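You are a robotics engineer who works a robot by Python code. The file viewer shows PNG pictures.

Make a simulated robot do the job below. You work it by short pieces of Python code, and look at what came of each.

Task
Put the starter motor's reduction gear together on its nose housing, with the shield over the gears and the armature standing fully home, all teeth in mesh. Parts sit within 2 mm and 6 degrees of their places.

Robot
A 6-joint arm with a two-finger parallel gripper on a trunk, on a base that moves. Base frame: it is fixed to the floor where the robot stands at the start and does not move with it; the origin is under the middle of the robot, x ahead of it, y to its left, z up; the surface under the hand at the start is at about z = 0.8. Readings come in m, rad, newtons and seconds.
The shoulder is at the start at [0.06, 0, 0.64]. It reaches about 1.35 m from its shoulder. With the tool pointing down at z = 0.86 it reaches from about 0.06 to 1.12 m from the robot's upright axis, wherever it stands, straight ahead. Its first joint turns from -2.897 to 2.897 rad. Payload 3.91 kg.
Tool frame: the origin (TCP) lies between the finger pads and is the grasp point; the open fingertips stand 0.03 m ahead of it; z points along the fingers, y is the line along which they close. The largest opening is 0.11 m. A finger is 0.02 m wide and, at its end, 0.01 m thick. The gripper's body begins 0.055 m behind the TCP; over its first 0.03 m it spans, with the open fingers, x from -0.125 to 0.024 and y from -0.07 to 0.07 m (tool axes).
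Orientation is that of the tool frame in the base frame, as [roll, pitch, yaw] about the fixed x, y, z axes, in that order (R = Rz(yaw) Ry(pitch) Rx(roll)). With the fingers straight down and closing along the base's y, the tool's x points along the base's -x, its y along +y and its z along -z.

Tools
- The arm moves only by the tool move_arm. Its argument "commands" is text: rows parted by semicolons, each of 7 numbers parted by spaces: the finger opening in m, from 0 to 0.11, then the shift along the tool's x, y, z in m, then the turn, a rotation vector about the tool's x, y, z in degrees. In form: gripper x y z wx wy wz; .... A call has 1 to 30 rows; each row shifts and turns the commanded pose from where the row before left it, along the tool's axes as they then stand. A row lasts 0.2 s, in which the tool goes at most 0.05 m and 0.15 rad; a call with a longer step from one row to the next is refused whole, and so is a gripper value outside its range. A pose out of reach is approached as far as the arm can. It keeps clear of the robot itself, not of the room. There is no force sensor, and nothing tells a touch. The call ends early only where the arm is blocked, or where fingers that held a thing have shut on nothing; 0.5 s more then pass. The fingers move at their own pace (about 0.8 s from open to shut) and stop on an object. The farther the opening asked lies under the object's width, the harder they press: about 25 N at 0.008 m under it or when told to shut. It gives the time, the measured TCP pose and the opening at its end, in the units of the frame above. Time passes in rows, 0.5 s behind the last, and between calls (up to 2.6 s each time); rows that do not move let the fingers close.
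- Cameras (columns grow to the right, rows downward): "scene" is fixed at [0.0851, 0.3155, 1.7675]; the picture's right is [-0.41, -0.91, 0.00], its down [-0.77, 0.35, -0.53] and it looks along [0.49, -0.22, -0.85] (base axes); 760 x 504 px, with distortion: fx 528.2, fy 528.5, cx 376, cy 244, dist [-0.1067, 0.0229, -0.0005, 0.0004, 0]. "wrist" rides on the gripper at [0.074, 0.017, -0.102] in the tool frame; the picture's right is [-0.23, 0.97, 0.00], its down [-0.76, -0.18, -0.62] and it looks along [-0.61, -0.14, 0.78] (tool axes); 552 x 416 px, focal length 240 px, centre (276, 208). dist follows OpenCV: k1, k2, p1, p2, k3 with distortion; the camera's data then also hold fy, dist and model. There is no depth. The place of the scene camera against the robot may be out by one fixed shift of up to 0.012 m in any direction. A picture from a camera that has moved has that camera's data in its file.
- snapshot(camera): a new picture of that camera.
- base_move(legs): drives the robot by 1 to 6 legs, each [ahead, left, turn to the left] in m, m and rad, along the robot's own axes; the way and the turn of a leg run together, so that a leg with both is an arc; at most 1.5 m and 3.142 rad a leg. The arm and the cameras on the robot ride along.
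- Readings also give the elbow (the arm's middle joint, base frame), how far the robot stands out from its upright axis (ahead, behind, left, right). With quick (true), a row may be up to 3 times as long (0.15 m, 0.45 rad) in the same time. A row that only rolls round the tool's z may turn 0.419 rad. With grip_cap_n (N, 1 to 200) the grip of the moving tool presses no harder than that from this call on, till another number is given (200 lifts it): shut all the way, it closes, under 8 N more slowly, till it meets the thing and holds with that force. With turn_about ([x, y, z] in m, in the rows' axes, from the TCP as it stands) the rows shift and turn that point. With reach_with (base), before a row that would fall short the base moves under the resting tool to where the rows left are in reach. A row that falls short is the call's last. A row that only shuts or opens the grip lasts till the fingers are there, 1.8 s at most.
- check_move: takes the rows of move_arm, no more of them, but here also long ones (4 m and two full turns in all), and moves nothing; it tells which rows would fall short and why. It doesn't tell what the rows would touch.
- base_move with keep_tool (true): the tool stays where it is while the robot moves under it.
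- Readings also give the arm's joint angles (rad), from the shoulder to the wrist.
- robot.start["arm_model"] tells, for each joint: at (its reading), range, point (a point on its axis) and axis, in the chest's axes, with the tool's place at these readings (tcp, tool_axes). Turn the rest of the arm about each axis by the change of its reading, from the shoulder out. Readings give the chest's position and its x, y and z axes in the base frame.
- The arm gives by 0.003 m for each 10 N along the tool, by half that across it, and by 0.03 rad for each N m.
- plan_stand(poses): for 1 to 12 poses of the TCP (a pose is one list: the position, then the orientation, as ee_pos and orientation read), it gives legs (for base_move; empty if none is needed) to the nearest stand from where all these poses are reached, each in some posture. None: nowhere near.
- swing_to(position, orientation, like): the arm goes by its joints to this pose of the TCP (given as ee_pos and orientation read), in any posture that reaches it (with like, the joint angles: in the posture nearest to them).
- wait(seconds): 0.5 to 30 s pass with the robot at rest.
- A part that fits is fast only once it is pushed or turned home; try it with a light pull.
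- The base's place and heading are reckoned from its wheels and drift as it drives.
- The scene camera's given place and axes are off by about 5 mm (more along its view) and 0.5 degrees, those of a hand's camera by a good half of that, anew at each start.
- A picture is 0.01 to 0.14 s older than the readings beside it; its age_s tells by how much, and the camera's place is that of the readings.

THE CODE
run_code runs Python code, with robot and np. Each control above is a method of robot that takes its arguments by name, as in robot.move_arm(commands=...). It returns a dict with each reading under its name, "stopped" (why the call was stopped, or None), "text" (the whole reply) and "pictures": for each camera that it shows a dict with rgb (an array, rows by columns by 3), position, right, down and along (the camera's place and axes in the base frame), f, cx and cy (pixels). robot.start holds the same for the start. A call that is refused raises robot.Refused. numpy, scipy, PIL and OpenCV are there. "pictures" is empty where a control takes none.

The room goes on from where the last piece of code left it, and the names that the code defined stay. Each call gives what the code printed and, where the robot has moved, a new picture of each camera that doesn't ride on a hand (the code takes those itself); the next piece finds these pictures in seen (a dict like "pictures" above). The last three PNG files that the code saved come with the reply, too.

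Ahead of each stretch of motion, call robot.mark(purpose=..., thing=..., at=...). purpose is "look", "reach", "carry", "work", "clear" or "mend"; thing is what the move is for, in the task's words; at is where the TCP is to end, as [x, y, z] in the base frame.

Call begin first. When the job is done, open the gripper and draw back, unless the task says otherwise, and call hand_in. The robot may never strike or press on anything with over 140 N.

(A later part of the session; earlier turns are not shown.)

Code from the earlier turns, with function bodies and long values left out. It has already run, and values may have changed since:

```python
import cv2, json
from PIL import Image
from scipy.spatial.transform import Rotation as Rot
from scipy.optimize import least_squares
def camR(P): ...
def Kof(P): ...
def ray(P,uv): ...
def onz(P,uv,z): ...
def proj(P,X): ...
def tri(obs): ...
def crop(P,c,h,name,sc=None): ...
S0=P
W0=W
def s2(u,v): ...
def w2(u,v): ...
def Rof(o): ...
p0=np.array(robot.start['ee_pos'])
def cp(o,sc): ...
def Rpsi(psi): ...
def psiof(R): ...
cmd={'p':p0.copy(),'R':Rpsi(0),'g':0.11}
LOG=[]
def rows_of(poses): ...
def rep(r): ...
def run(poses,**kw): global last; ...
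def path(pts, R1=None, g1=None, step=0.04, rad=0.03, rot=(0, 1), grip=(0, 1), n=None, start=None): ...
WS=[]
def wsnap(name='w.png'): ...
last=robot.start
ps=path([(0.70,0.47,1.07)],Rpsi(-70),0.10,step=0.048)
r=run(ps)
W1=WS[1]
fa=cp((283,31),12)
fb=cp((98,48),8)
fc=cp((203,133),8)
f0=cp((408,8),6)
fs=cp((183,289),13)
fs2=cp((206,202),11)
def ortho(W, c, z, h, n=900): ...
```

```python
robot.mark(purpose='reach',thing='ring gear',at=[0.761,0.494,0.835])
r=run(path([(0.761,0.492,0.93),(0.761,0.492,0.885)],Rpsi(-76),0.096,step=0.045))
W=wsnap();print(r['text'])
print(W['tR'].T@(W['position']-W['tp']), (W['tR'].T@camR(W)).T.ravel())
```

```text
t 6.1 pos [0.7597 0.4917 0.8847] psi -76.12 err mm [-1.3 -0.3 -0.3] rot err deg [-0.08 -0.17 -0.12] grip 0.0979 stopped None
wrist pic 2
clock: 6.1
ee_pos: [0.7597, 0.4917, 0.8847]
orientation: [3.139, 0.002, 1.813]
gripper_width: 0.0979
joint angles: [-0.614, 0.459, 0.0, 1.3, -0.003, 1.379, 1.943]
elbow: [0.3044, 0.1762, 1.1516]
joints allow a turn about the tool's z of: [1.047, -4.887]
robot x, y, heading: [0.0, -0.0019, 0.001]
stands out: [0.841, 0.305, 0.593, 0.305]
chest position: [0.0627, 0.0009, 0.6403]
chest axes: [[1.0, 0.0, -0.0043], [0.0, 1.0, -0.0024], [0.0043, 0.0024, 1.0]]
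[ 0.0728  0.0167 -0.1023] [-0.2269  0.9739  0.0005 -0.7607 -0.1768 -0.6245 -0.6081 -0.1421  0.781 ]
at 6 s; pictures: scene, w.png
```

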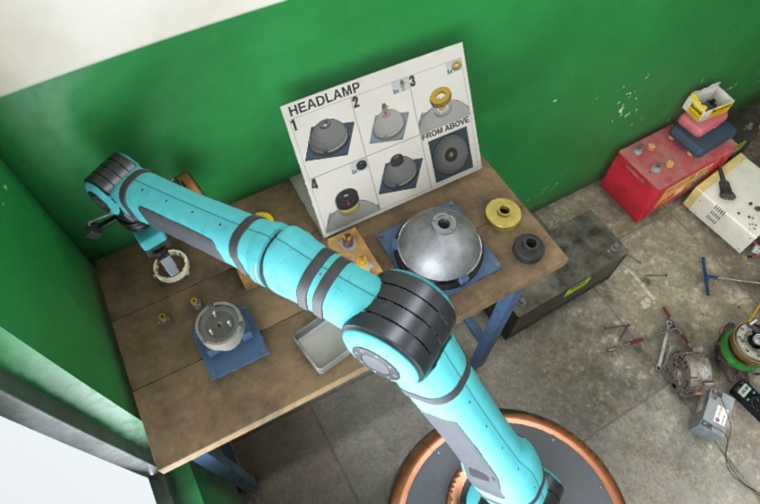

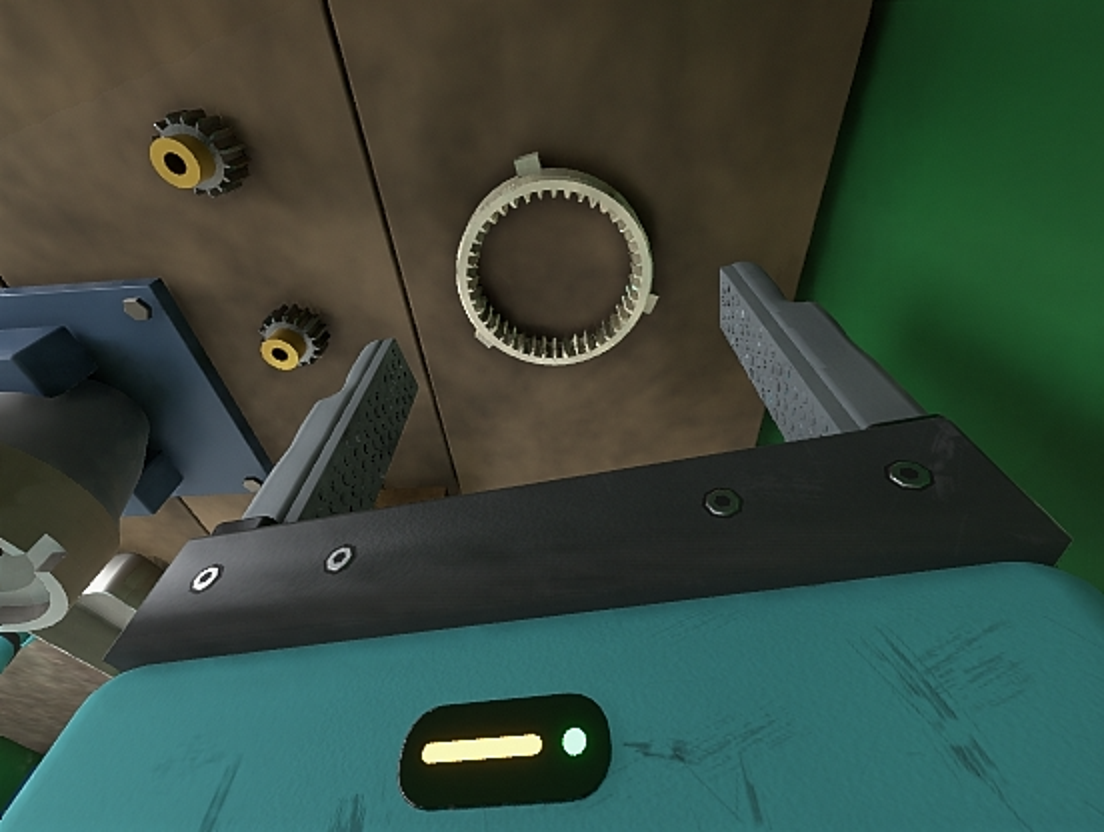

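```python
W2=WS[2]
crop(W2,(278,130),62,'a.png');crop(W2,(115,120),71,'b.png')
ims=[]
for W in WS:
    ims.append(np.vstack([np.array(crop(W,(195,185),25,None,10)),np.array(crop(W,(372,148),25,None,10))]))
Image.fromarray(np.hstack(ims)).save('c.png')
AM=robot.start['arm_model']
def fk(q,cpos,cax):
    p=np.array(AM['tcp']);R=np.array(AM['tool_axes']).T
    for i in range(6,-1,-1):
        a=np.array(AM['axis'][i])
        if np.linalg.norm(a)<.5: continue
        Q=Rot.from_rotvec(a/np.linalg.norm(a)*(q[i]-AM['at'][i])).as_matrix(); o=np.array(AM['point'][i])
        p=o+Q@(p-o);R=Q@R
    C=np.array(cax).T
    return np.array(cpos)+C@p,C@R
for r in [robot.start]+[l[1] for l in LOG]:
    p,R=fk(r['joint angles'],r['chest position'],r['chest axes']); print(p,r['ee_pos'],Rot.from_matrix(R).as_euler('xyz'),r['orientation'])
```

```text
a.png origin 216 68 scale 8
b.png origin 44 49 scale 7
[ 0.5871 -0.0623  1.1675] [0.5902, -0.0621, 1.1652] [-3.1414  0.0025  3.1415] [3.141, -0.001, 3.141]
[0.6969 0.4715 1.0719] [0.6998, 0.4724, 1.0691] [-3.1399  0.0047  1.9162] [-3.138, 0.003, 1.916]
[0.7575 0.4916 0.8875] [0.7597, 0.4917, 0.8847] [3.1396 0.0035 1.813 ] [3.139, 0.002, 1.813]
at 6 s; pictures: a.png, b.png, c.png
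```

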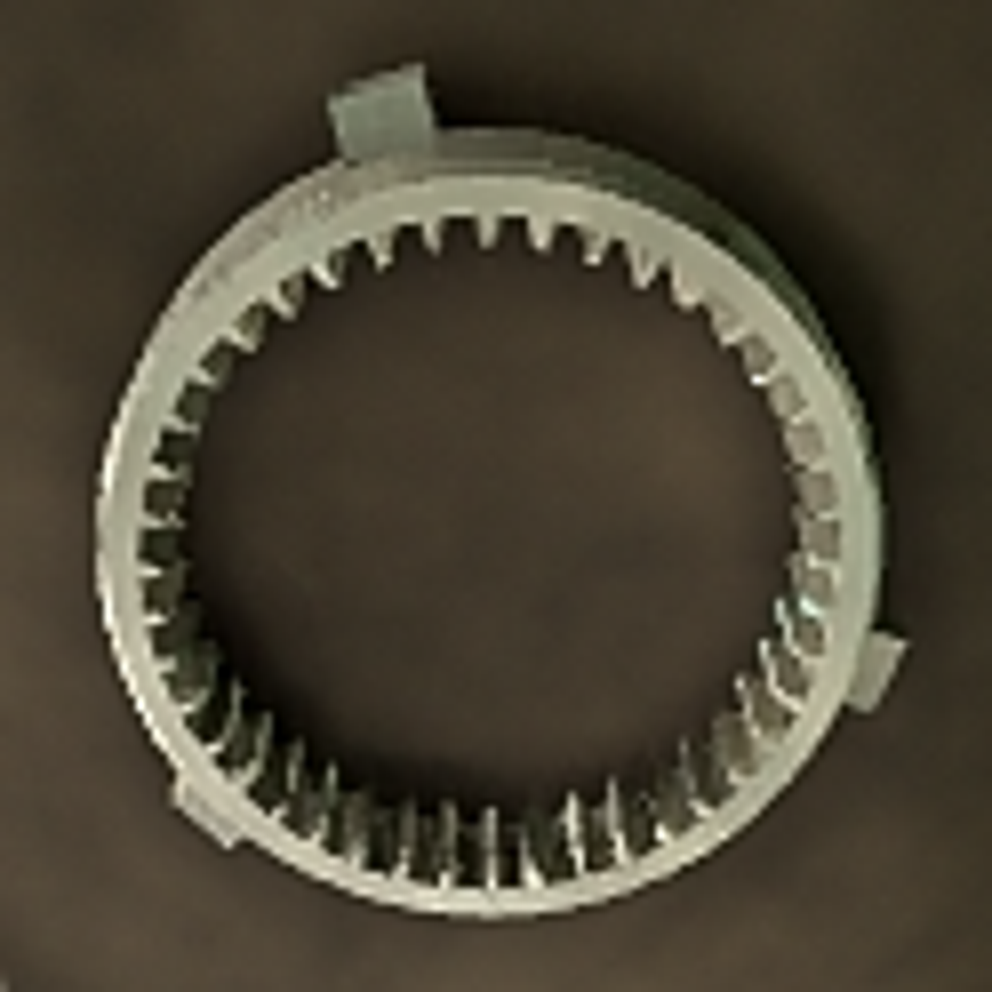

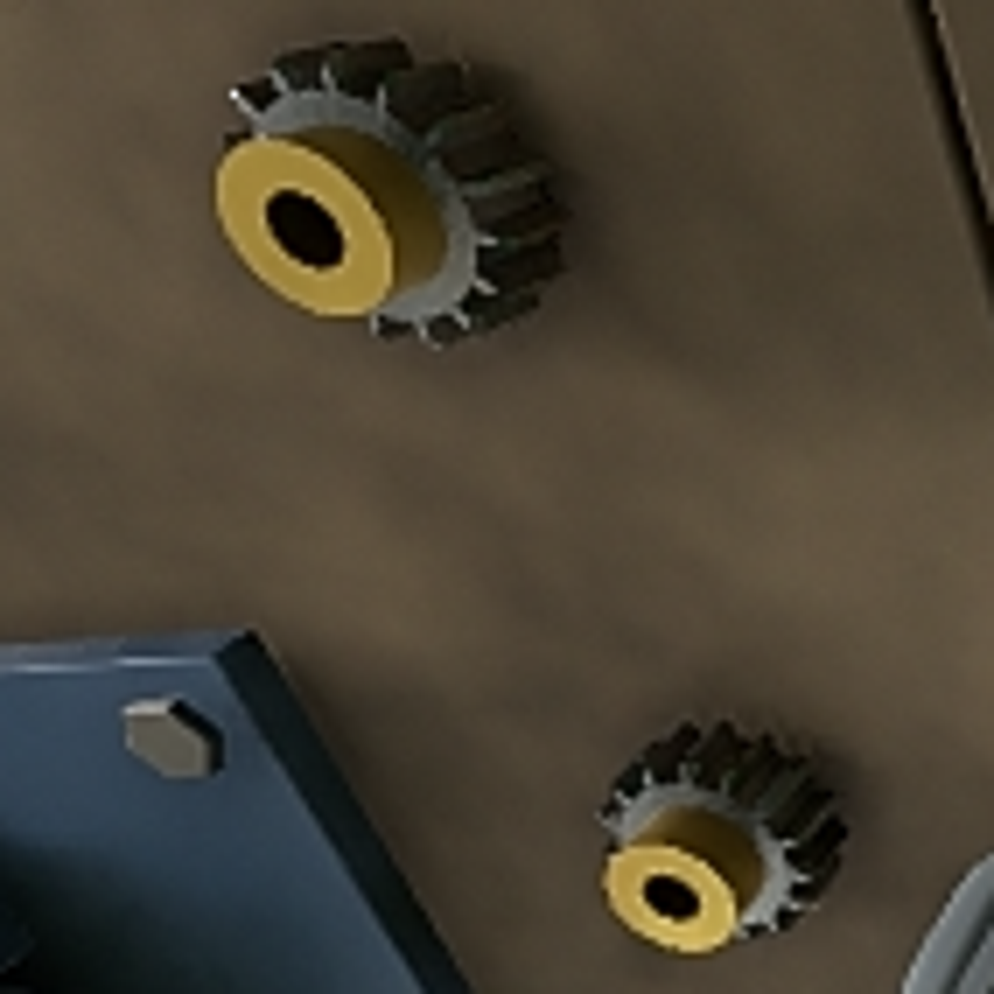

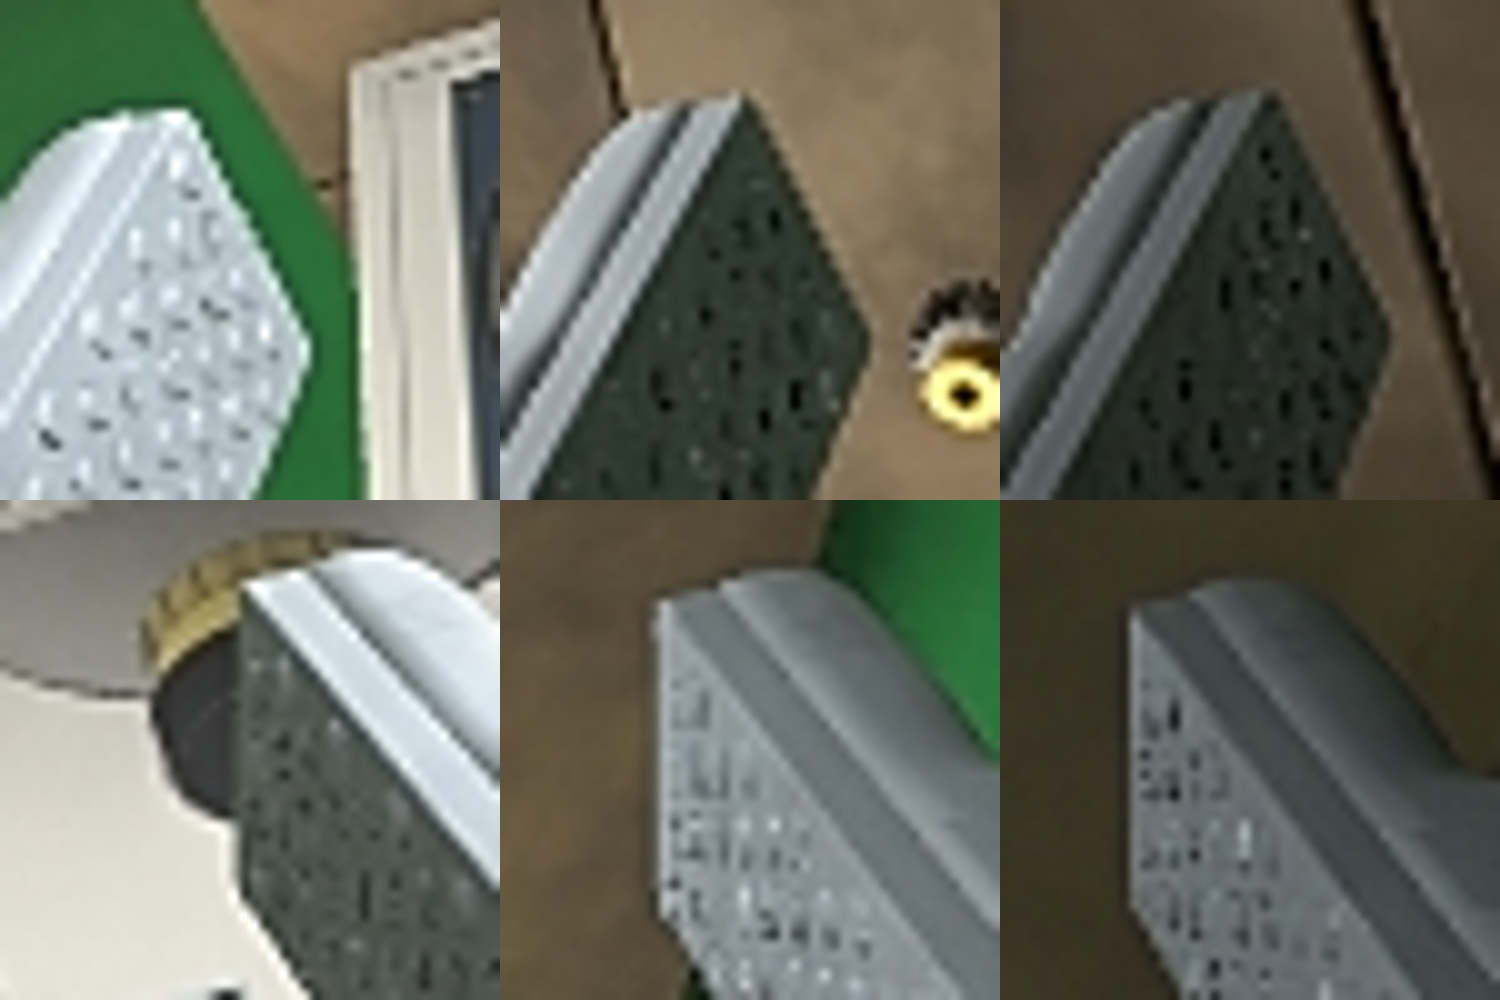

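```python
fl=cp((170,160),10);fr=cp((347,123),10)
FO=[(0,1,-1,fl(187,108)),(0,-1,-1,fl(312,352)),(0,1,1,fr(243,81)),(0,-1,1,fr(240,393)),
    (1,1,-1,fl(246,91)),(1,-1,-1,fl(372,333)),(1,1,1,fr(157,102)),(1,-1,1,fr(160,412)),
    (2,1,-1,fl(270,87)),(2,-1,-1,fl(395,328)),(2,1,1,fr(130,110)),(2,-1,1,fr(131,412))]
ga=cp((216,68),8);gb=cp((44,49),7)
OB={'p3':{0:f0(535,146),1:fc(107,531)},'shield':{0:f0(368,775),1:fc(860,549)},
    'p1':{1:w2(468,46),2:gb(304,228)},'p2':{1:w2(481,177),2:gb(671,897)},
    'scrA':{1:fb(797,178),2:gb(168,739)},'scrB':{1:fb(885,763),2:w2(253,485)},
    'plA':{1:fb(848,117),2:gb(215,657)},
    'lugA1':{1:fa(440,53),2:ga(327,97)},'lugA2':{1:fa(530,46),2:ga(423,63)},
    'lugB1':{1:fa(835,640),2:ga(910,643)},'lugB2':{1:fa(797,711),2:ga(868,714)},
    'lugC1':{1:fa(153,726),2:ga(170,798)},'lugC2':{1:fa(201,795),2:ga(230,850)}}
def nominal():
    t=np.mean([W['tR'].T@(W['position']-W['tp']) for W in WS],0)
    Q=Rot.from_matrix([W['tR'].T@camR(W) for W in WS]).mean().as_matrix()
    return t,Q
def toolmeas(W):
    t,Q=nominal(); R2=camR(W)@Q.T
    R=Rot.from_matrix([R2,W['tR']]).mean().as_matrix()
    return (W['position']-R@t+W['tp'])/2,R
def mkcam(p,R,t,Q,rgb=None):
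    C=R@Q; return dict(position=p+R@t,right=C[:,0],down=C[:,1],along=C[:,2],f=239.6,cx=275.5,cy=207.5,rgb=rgb)
rv=lambda v:Rot.from_rotvec(v).as_matrix()
def BA(verbose=True):
    global HE,CAM,PT,TOOL,TC
    t0,Q0=nominal(); M=[toolmeas(W) for W in WS]; n=len(WS); names=[k for k in OB if len(OB[k])>1]
    X0=np.array([tri([(WS[i],uv) for i,uv in OB[k].items()])[0] for k in names])
    def un(x):
        t=t0+x[:3];Q=Q0@rv(x[3:6]); T=[(M[i][0]+x[9+6*i:12+6*i],rv(x[12+6*i:15+6*i])@M[i][1]) for i in range(n)]
        return t,Q,T,X0+x[9+6*n:].reshape(-1,3)
    def res(x):
        t,Q,T,X=un(x); r=[x[:3]/.0025,x[3:6]/.004,x[6:9]/[.001,.0005,.0007]]
        C=[mkcam(p,R,t,Q) for p,R in T]; Ct=mkcam(np.zeros(3),np.eye(3),t,Q)
        for i in range(n): r+=[x[9+6*i:12+6*i]/.0004,x[12+6*i:15+6*i]/.001]
        for i,a,b,uv in FO: r.append((proj(Ct,(a*(.01+x[6]),b*(WS[i]['g']/2+x[7]),.03+x[8]))-uv)/.5)
        for k,Xk in zip(names,X):
            for i,uv in OB[k].items(): r.append((proj(C[i],Xk)-uv)/.35)
        return np.concatenate(r)
    s=least_squares(res,np.zeros(9+6*n+3*len(names)),x_scale=1e-3,loss='soft_l1',f_scale=2)
    t,Q,T,X=un(s.x); HE=(t,Q);TOOL=T; CAM=[mkcam(p,R,t,Q,W['rgb']) for (p,R),W in zip(T,WS)]; PT=dict(zip(names,X)); TC=mkcam(np.zeros(3),np.eye(3),t,Q)
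    sd=np.sqrt(np.diag(np.linalg.inv(s.jac.T@s.jac)))
    if verbose:
        print('cost',2*s.cost,len(s.fun)-len(s.x),'HE',s.x[:9]*1e3,'sd',sd[:9]*1e3)
        for k in names: print(k,PT[k],[np.round(proj(CAM[i],PT[k])-uv,1).tolist() for i,uv in OB[k].items()])
        print(np.round(s.x[9:9+6*n].reshape(-1,6)*1e3,2))
    return s
s=BA(); print(s.fun[27:51].reshape(-1,8)*.5)
```

```text
cost 27.508461746151617 37 HE [-2.5717 -2.0515  0.7706 -4.6739  0.45   -4.1066 -0.2877  0.359  -0.0567] sd [0.7636 0.4127 1.2408 2.7293 2.2792 1.5752 0.1343 0.4447 0.6802]
p3 [0.6123 0.2705 0.8214] [[0.0, -0.1], [0.2, 0.1]]
shield [0.7853 0.2799 0.8124] [[0.0, 0.1], [-0.1, -0.0]]
p1 [0.6417 0.5302 0.8223] [[-0.0, -0.0], [0.0, 0.0]]
p2 [0.6509 0.462  0.8227] [[-0.1, -0.2], [0.1, 0.1]]
scrA [0.5926 0.4745 0.8103] [[-0.0, -0.0], [0.0, 0.0]]
scrB [0.6016 0.373  0.8109] [[0.1, 0.1], [-0.1, -0.1]]
plA [0.6012 0.4837 0.8082] [[0.1, 0.2], [-0.1, -0.1]]
lugA1 [0.7448 0.5296 0.8057] [[0.3, 0.5], [-0.2, -0.2]]
lugA2 [0.7531 0.532  0.8054] [[-0.2, -0.3], [0.1, 0.2]]
lugB1 [0.8011 0.4823 0.8086] [[0.0, 0.0], [-0.0, -0.0]]
lugB2 [0.7981 0.475  0.8095] [[-0.5, -0.2], [0.3, 0.1]]
lugC1 [0.7262 0.4637 0.8082] [[0.3, 0.3], [-0.2, -0.2]]
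lugC2 [0.7323 0.4575 0.8086] [[-0.1, -0.1], [0.1, 0.1]]
[[-0.1   0.03  0.02  0.1   0.19  0.2 ]
 [ 0.01 -0.37 -0.08 -0.57  0.08  0.33]
 [ 0.09  0.33  0.07  0.17 -0.09 -0.28]]
[[-0.5163 -0.4115 -0.0895 -0.1225 -0.1485  0.527  -0.4381 -0.1481]
 [ 0.3447 -0.1439  0.2244  0.5507  0.0782  0.2008 -0.1291 -0.5537]
 [ 0.1117 -0.2029 -0.0528  0.6576  0.1268 -0.0375  0.3342 -0.0802]]
at 6 s; pictures: none, as the robot has not moved
```

```python
from scipy.ndimage import map_coordinates, gaussian_filter1d
def circ(c,r,a):
    a=np.radians(a); return np.c_[c[0]+r*np.cos(a),c[1]+r*np.sin(a),np.full(len(a),c[2])]
def edges(C,c,r,a,w=2.5,sign=0,ch=(1/3,1/3,1/3),thr=4):
    # edge points near a projected circle; sign +1: brighter outward
    a=np.array(a,float);u=proj(C,circ(c,r,a)); t=proj(C,circ(c,r,a+.5))-u; t/=np.linalg.norm(t,axis=1)[:,None]
    n=np.c_[t[:,1],-t[:,0]]; n*=np.sign(((proj(C,circ(c,r*1.01,a))-u)*n).sum(1))[:,None]
    G=C['rgb'].astype(float)@np.array(ch); s=np.arange(-w-1,w+1.01,.1)
    Pp=u[:,None]+s[None,:,None]*n[:,None]
    I=map_coordinates(G,[Pp[...,1],Pp[...,0]],order=3,mode='nearest'); D=gaussian_filter1d(I,4,axis=1,order=1)*10
    D=np.abs(D) if sign==0 else D*sign; D[:,:10]=0;D[:,-10:]=0
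    k=D.argmax(1); ok=(D.max(1)>thr)&(k>10)&(k<len(s)-11)
    return (u+s[k][:,None]*n)[ok]
def cres(C,E,c,r):
    X=onz(C,E,c[2]).reshape(-1,3); return np.hypot(X[:,0]-c[0],X[:,1]-c[1])-r
def fitc(C,c,r,a,fixr=False,it=2,**kw):
    c=np.array(c,float)
    for _ in range(it):
        E=edges(C,c,r,a,**kw)
        s=least_squares(lambda x:np.r_[cres(C,E,(x[0],x[1],c[2]),x[2]),(x[2]-r)*(1e3 if fixr else 0)]*1e3,[c[0],c[1],r],loss='soft_l1',f_scale=.15,x_scale=1e-3)
        c[:2]=s.x[:2]; r=s.x[2]
    return c,round(r,5),len(E),round(np.median(np.abs(s.fun)),3)
def over(C,cen,h,curves,name):
    sc=int(1000/(2*h)); x0=int(cen[0]-h);y0=int(cen[1]-h); im=np.array(crop(C,cen,h,None,sc))
    cols=[(255,0,0),(0,255,0),(0,160,255),(255,0,255),(255,255,0)]
    for i,X in enumerate(curves):
        for u in (proj(C,X).reshape(-1,2)-[x0,y0]+.5)*sc-.5: cv2.circle(im,(int(round(u[0])),int(round(u[1]))),1,cols[i%5],-1)
    if name: Image.fromarray(im).save(name); print(name,'origin',x0,y0,'scale',sc)
    return im
A=np.arange(0,360,3.)
for z in (.814,.817,.82):
    for i in (1,2):
        c=onz(CAM[i],fa(497,510) if i==1 else ga(490,580),z)
        print(z,i,fitc(CAM[i],c,.036,np.arange(-170,40,2.),sign=-1,w=3,it=3))
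c=fitc(CAM[2],onz(CAM[2],ga(490,580),.817),.036,np.arange(-170,40,2.),sign=-1,w=3,it=3)
cr,rr=c[:2]
Image.fromarray(ortho(CAM[2],cr,.817,.05,1000)).save('b.png')
over(CAM[2],(278,130),62,[circ(cr,rr,A),circ((*cr[:2],.801),rr,A),circ((*cr[:2],.801),.0288,A)],'a.png');
```

```text
0.814 1 (array([0.759 , 0.4897, 0.814 ]), np.float64(0.03685), 100, np.float64(0.137))
0.814 2 (array([0.7591, 0.4898, 0.814 ]), np.float64(0.03665), 105, np.float64(0.094))
0.817 1 (array([0.7584, 0.4902, 0.817 ]), np.float64(0.03654), 100, np.float64(0.136))
0.817 2 (array([0.7591, 0.4911, 0.817 ]), np.float64(0.03602), 105, np.float64(0.094))
0.82 1 (array([0.7578, 0.4907, 0.82  ]), np.float64(0.03624), 100, np.float64(0.134))
0.82 2 (array([0.7591, 0.4924, 0.82  ]), np.float64(0.03538), 105, np.float64(0.09))
a.png origin 216 68 scale 8
at 6 s; pictures: b.png, a.png
```

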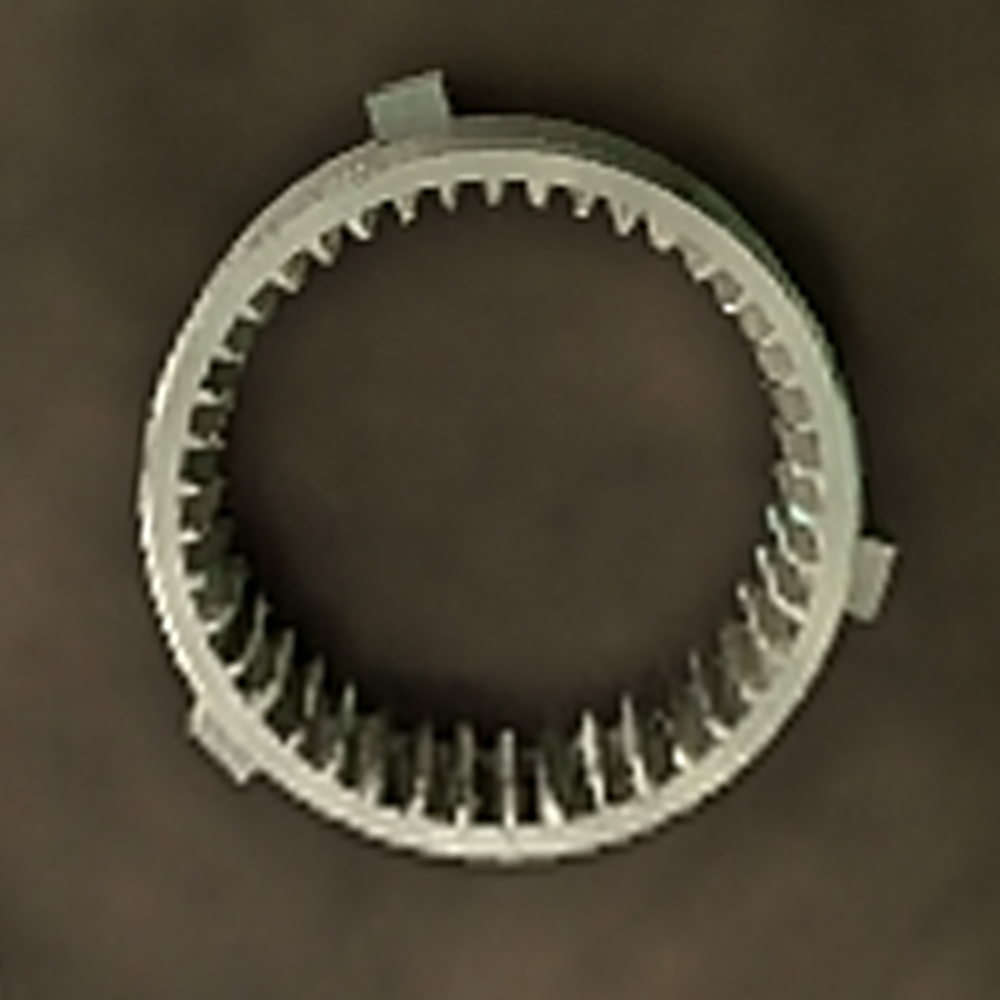

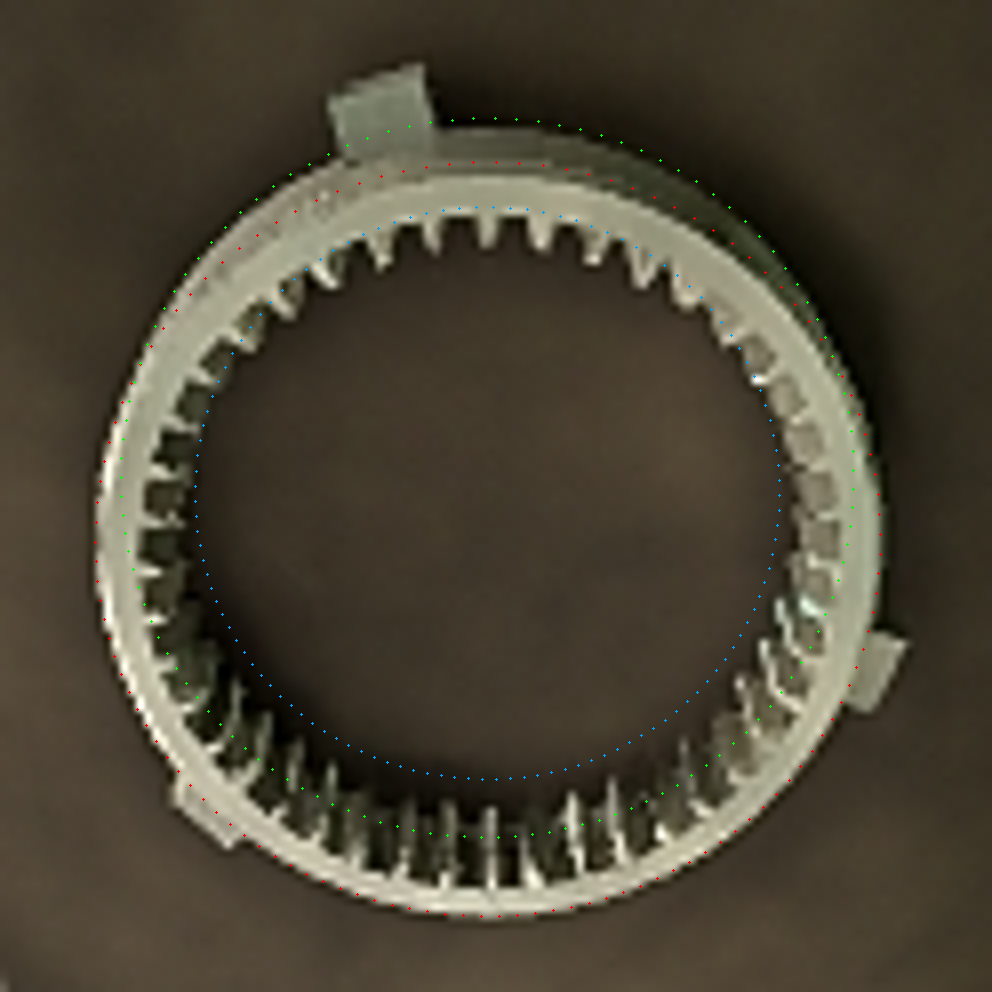

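```python
crop(W2,(31,290),31,'a.png'); crop(W1,(165,138),31,'b.png'); crop(W1,(128,112),31,'c.png')
def polar(C,c,rs,n=1440):
    a=np.arange(n)*360/n; G=C['rgb'].astype(float).mean(2)
    return a,np.array([map_coordinates(G,proj(C,circ(c,r,a)).T[::-1],order=3,mode='nearest') for r in rs])
a,I=polar(CAM[2],(0.7591,0.4898,.814),[.031,.0315,.032])
F=np.fft.rfft(I.mean(0)); print([(k,int(abs(F[k]))) for k in range(38,48)])
```

```text
a.png origin 0 259 scale 16
b.png origin 134 107 scale 16
c.png origin 97 81 scale 16
[(38, 432), (39, 1774), (40, 4677), (41, 7310), (42, 33714), (43, 8362), (44, 10980), (45, 5664), (46, 4947), (47, 3394)]
at 6 s; pictures: a.png, b.png, c.png
```

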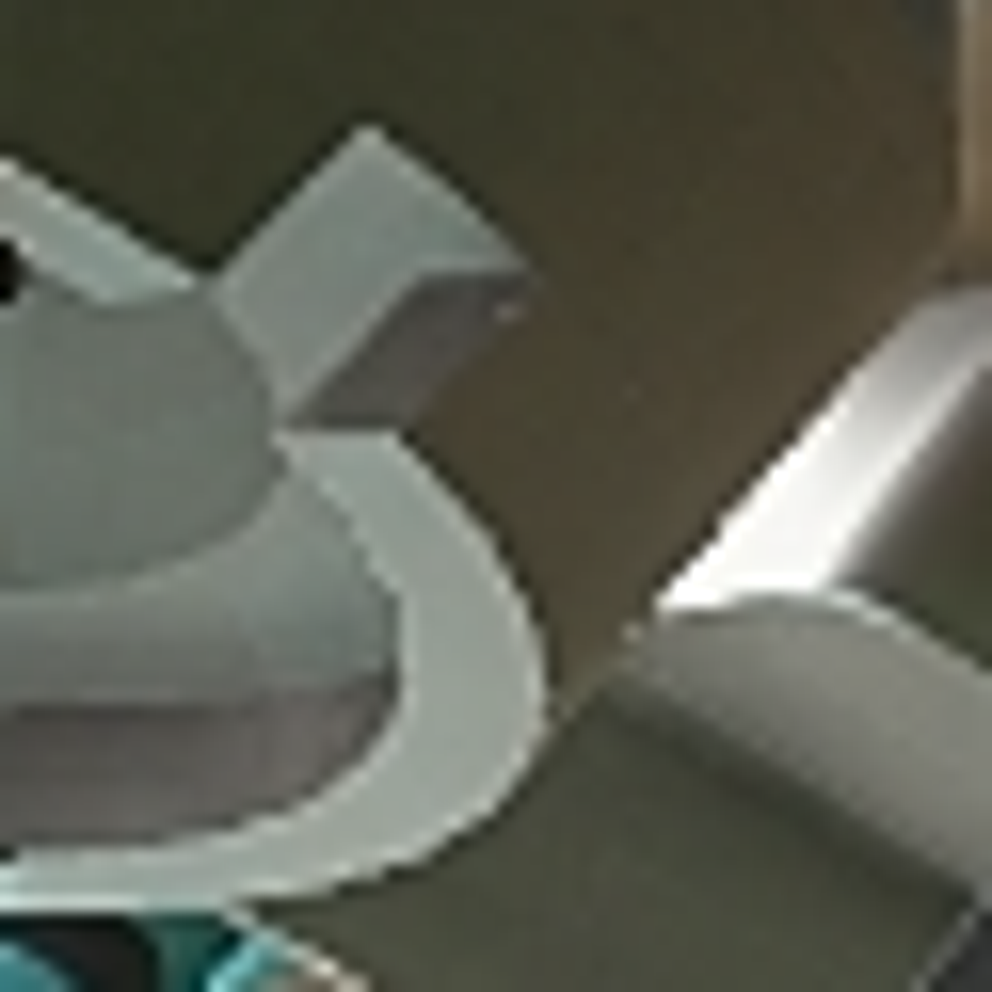

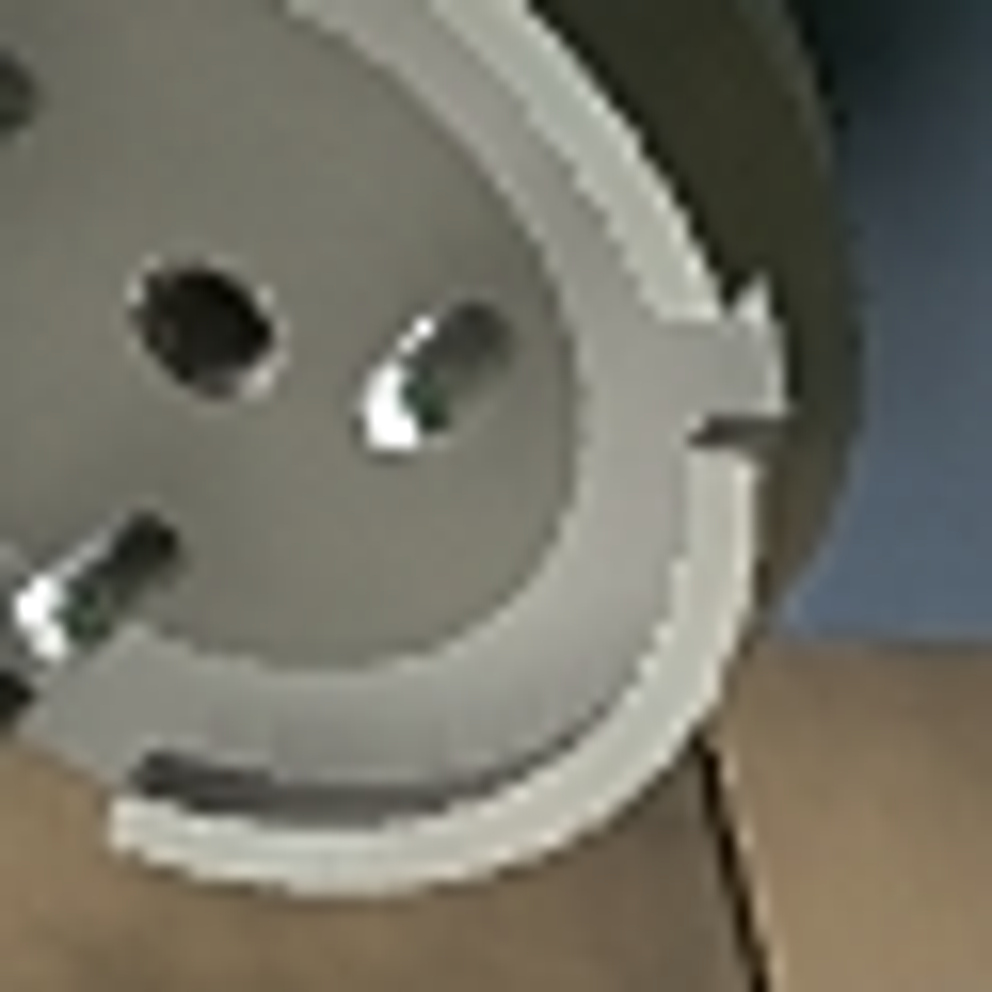

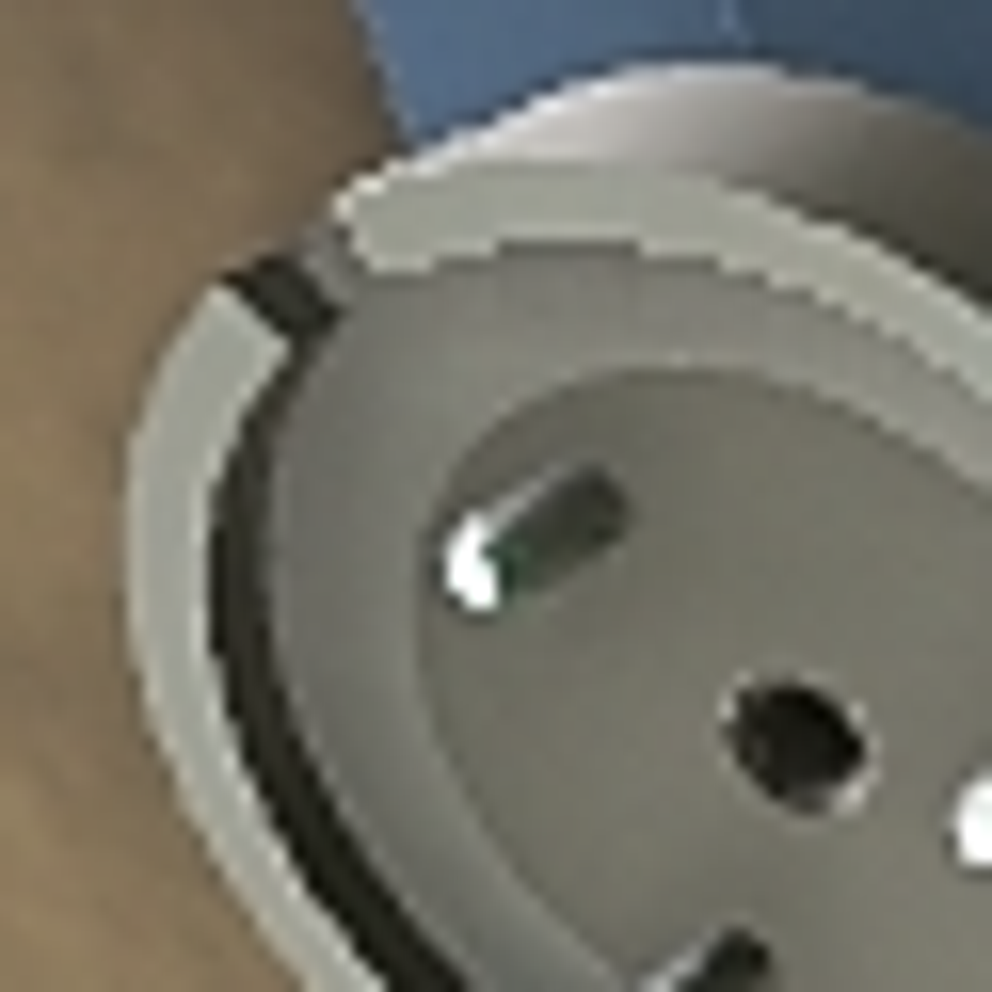

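```python
ha=cp((0,259),16);hb=cp((134,107),16);hc=cp((97,81),16)
OB.update({'n0_fl_out+':{1:hb(762,272),2:ha(366,120)},'n0_fl_out-':{1:hb(795,415),2:ha(538,268)},
 'n0_top_out-':{1:hb(752,452),2:ha(388,432)},'n0_top_in-':{1:hb(685,447),2:ha(272,430)}})
s=BA()
ZH=PT['n0_top_out-'][2]
c=onz(CAM[1],fb(378,652),ZH)
ang=np.r_[np.arange(15,113,2.),np.arange(135,233,2.),np.arange(255,353,2.)]
ho=fitc(CAM[1],c,.044,ang,sign=-1,w=2,it=3);print(ho)
hi=fitc(CAM[1],ho[0],.0375,ang,sign=1,w=1.5,it=3);print(hi)
for z in (ZH-.005,ZH-.006,ZH-.007):
    print(fitc(CAM[1],(*ho[0][:2],z),.0375,np.r_[np.arange(140,233,2.),np.arange(255,280,2.)],sign=-1,w=1.5,fixr=True),fitc(CAM[1],(*ho[0][:2],z),.027,A,sign=1,w=2,thr=2),onz(CAM[1],hb(205,330),z))
for uv in [hb(752,452),hb(685,447),hb(725,320),hb(658,318),hb(108,845),hb(115,792),hc(220,282),hc(290,345),hc(335,205),hc(375,275),fb(272,862),fb(284,838)]:
    d=onz(CAM[1],uv,ZH)-ho[0]; print(round(np.hypot(*d[:2]),4),round(np.degrees(np.arctan2(d[1],d[0])),1))
Image.fromarray(ortho(CAM[1],ho[0],ZH-.006,.05,1000)).save('a.png')
for z in (.8,.802,.804): print(fitc(CAM[2],(.7591,.4898,z),.0365,np.arange(35,95,2.),sign=-1,fixr=True,thr=2))
```

```text
cost 29.625296421939883 41 HE [-2.5984 -2.016   0.7437 -4.4729  0.2242 -4.2578 -0.2879  0.3656 -0.0542] sd [0.7622 0.4105 1.2418 2.7005 2.2583 1.5657 0.1343 0.4455 0.6801]
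p3 [0.6122 0.2704 0.8213] [[0.0, -0.1], [0.2, 0.1]]
shield [0.7852 0.2799 0.8122] [[0.0, 0.1], [-0.1, -0.0]]
p1 [0.6417 0.5302 0.8224] [[0.0, 0.0], [-0.0, -0.0]]
p2 [0.6509 0.462  0.8228] [[-0.1, -0.1], [0.1, 0.1]]
scrA [0.5926 0.4745 0.8103] [[0.0, 0.0], [-0.0, -0.0]]
scrB [0.6015 0.373  0.8109] [[0.1, 0.1], [-0.1, -0.1]]
plA [0.6011 0.4837 0.8082] [[0.1, 0.3], [-0.1, -0.2]]
lugA1 [0.7447 0.5296 0.8056] [[0.3, 0.5], [-0.2, -0.2]]
lugA2 [0.753  0.532  0.8054] [[-0.2, -0.3], [0.1, 0.2]]
lugB1 [0.8012 0.4823 0.8085] [[0.0, 0.0], [-0.0, -0.0]]
lugB2 [0.7981 0.475  0.8095] [[-0.5, -0.2], [0.3, 0.1]]
lugC1 [0.7262 0.4637 0.8082] [[0.3, 0.3], [-0.2, -0.2]]
lugC2 [0.7323 0.4575 0.8086] [[-0.1, -0.1], [0.1, 0.0]]
n0_fl_out+ [0.5891 0.4296 0.8853] [[-0.0, -0.0], [0.0, 0.0]]
n0_fl_out- [0.59   0.4191 0.8854] [[-0.2, -0.3], [0.1, 0.2]]
n0_top_out- [0.5895 0.4188 0.8931] [[0.0, 0.1], [-0.0, -0.0]]
n0_top_in- [0.5845 0.4186 0.893 ] [[-0.0, -0.0], [0.0, 0.0]]
[[-0.1   0.03  0.02  0.11  0.2   0.21]
 [-0.01 -0.36 -0.09 -0.7  -0.04  0.15]
 [ 0.11  0.31  0.07  0.29  0.04 -0.09]]
(array([0.5471, 0.42  , 0.8931]), np.float64(0.04275), 143, np.float64(0.119))
(array([0.5472, 0.4201, 0.8931]), np.float64(0.0373), 147, np.float64(0.129))
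(array([0.549 , 0.4213, 0.8881]), np.float64(0.0375), 60, np.float64(0.167)) (array([0.5485, 0.4212, 0.8881]), np.float64(0.02694), 117, np.float64(0.111)) [0.5483 0.4212 0.8881]
(array([0.5484, 0.4209, 0.8871]), np.float64(0.0375), 60, np.float64(0.111)) (array([0.548 , 0.4208, 0.8871]), np.float64(0.02704), 117, np.float64(0.114)) [0.5478 0.4208 0.8871]
(array([0.5477, 0.4203, 0.8861]), np.float64(0.0375), 60, np.float64(0.118)) (array([0.5475, 0.4203, 0.8861]), np.float64(0.02713), 117, np.float64(0.122)) [0.5473 0.4204 0.8861]
0.0424 -1.5
0.0374 -2.1
0.0426 11.9
0.0378 12.8
0.0428 -108.0
0.0376 -107.9
0.0426 131.8
0.0375 131.6
0.0423 116.9
0.0379 118.0
0.0428 -122.3
0.0374 -122.2
(array([0.7594, 0.4897, 0.8   ]), np.float64(0.0365), 27, np.float64(0.097))
(array([0.7591, 0.4902, 0.802 ]), np.float64(0.0365), 27, np.float64(0.084))
(array([0.7566, 0.491 , 0.804 ]), np.float64(0.0365), 27, np.float64(0.452))
at 6 s; pictures: a.png
```

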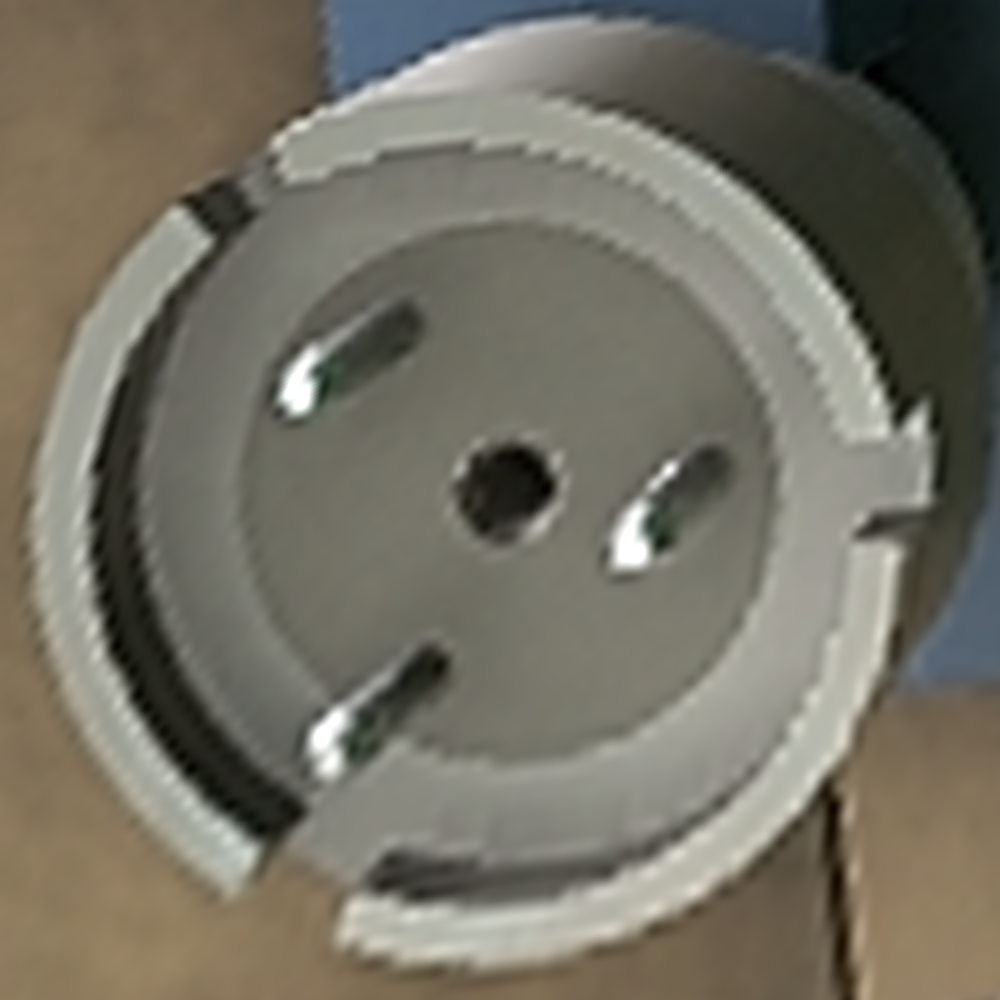

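```python
off=TOOL[2][0]-cmd['p']; print(off)
tgt=np.array([.7591,.4898,.8377])
robot.mark(purpose='reach',thing='ring gear',at=tgt.tolist())
ps=path([tgt-off],None,0.086,step=0.02)
ps+= [(ps[-1][0],ps[-1][1],0.082),(ps[-1][0],ps[-1][1],0.064)]
r=run(ps); W=wsnap()
```

```text
[-0.0014 -0.0004  0.0001]
t 8.2 pos [0.7598 0.489  0.8373] psi -76.07 err mm [-0.7 -1.2 -0.3] rot err deg [ 0.01 -0.02 -0.07] grip 0.0731 stopped None
wrist pic 3
at 8 s; pictures: scene, w.png
```

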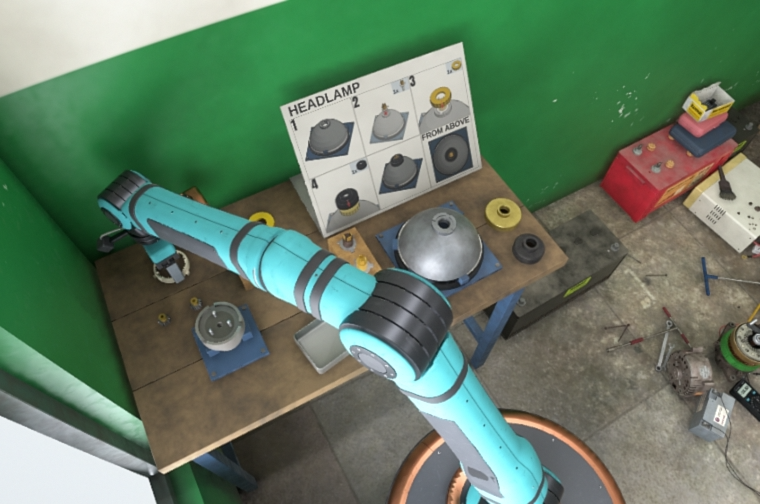

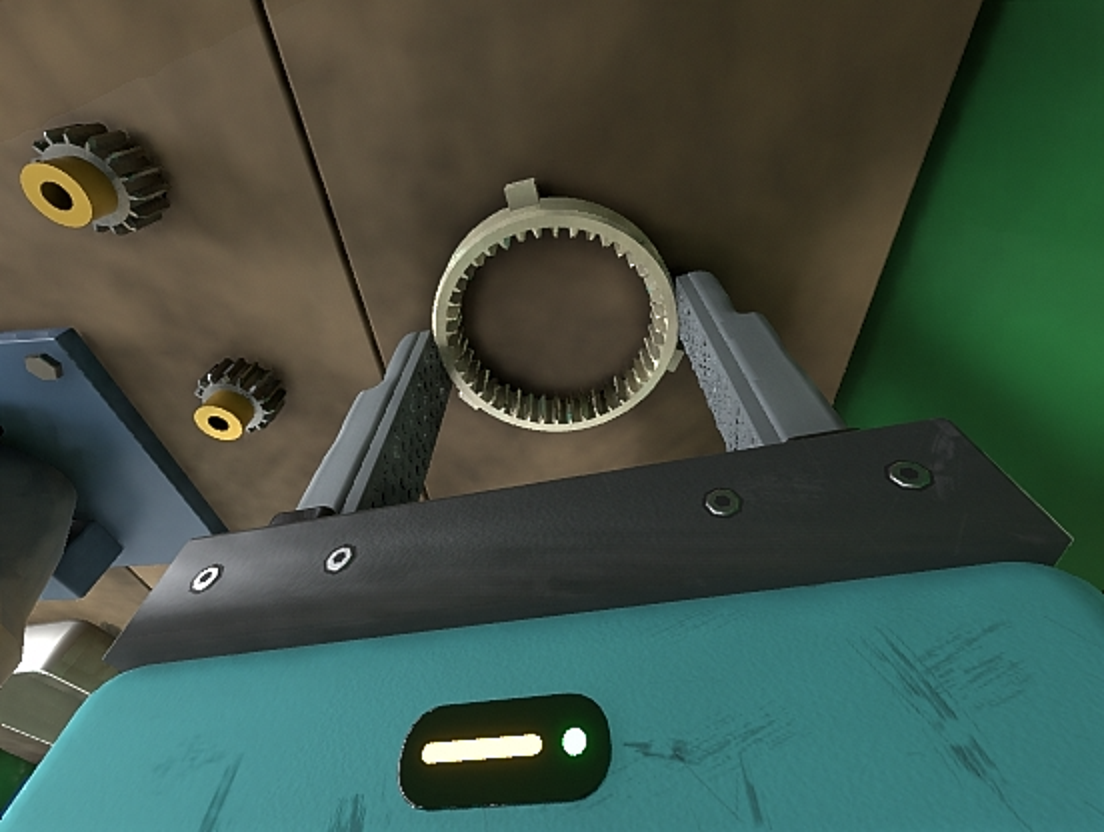

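```python
HC=np.array([.5472,.4201])
robot.mark(purpose='carry',thing='ring gear',at=[.5472,.4201,.923])
r=run(path([(cmd['p'][0],cmd['p'][1],.975),(*(HC+[.001,.0005]),.975),(*(HC+[.001,.0005]),.945)],Rpsi(-55.3),step=0.04,rad=.05,rot=(.25,.9)))
W=wsnap(); crop(W,(278,150),83,'a.png'); crop(WS[3],(83,140),83,'b.png')
```

```text
t 10.0 pos [0.6847 0.4642 0.974 ] psi -66.73 err mm [136.5  43.6  29. ] rot err deg [ -0.16  -0.19 -11.43] grip 0.0641 stopped stopped in row 7: the held thing left the tool; the commanded pose is now the measured one
wrist pic 4
a.png origin 195 67 scale 6
b.png origin 0 57 scale 6
at 10 s; pictures: scene, w.png, a.png, b.png
```

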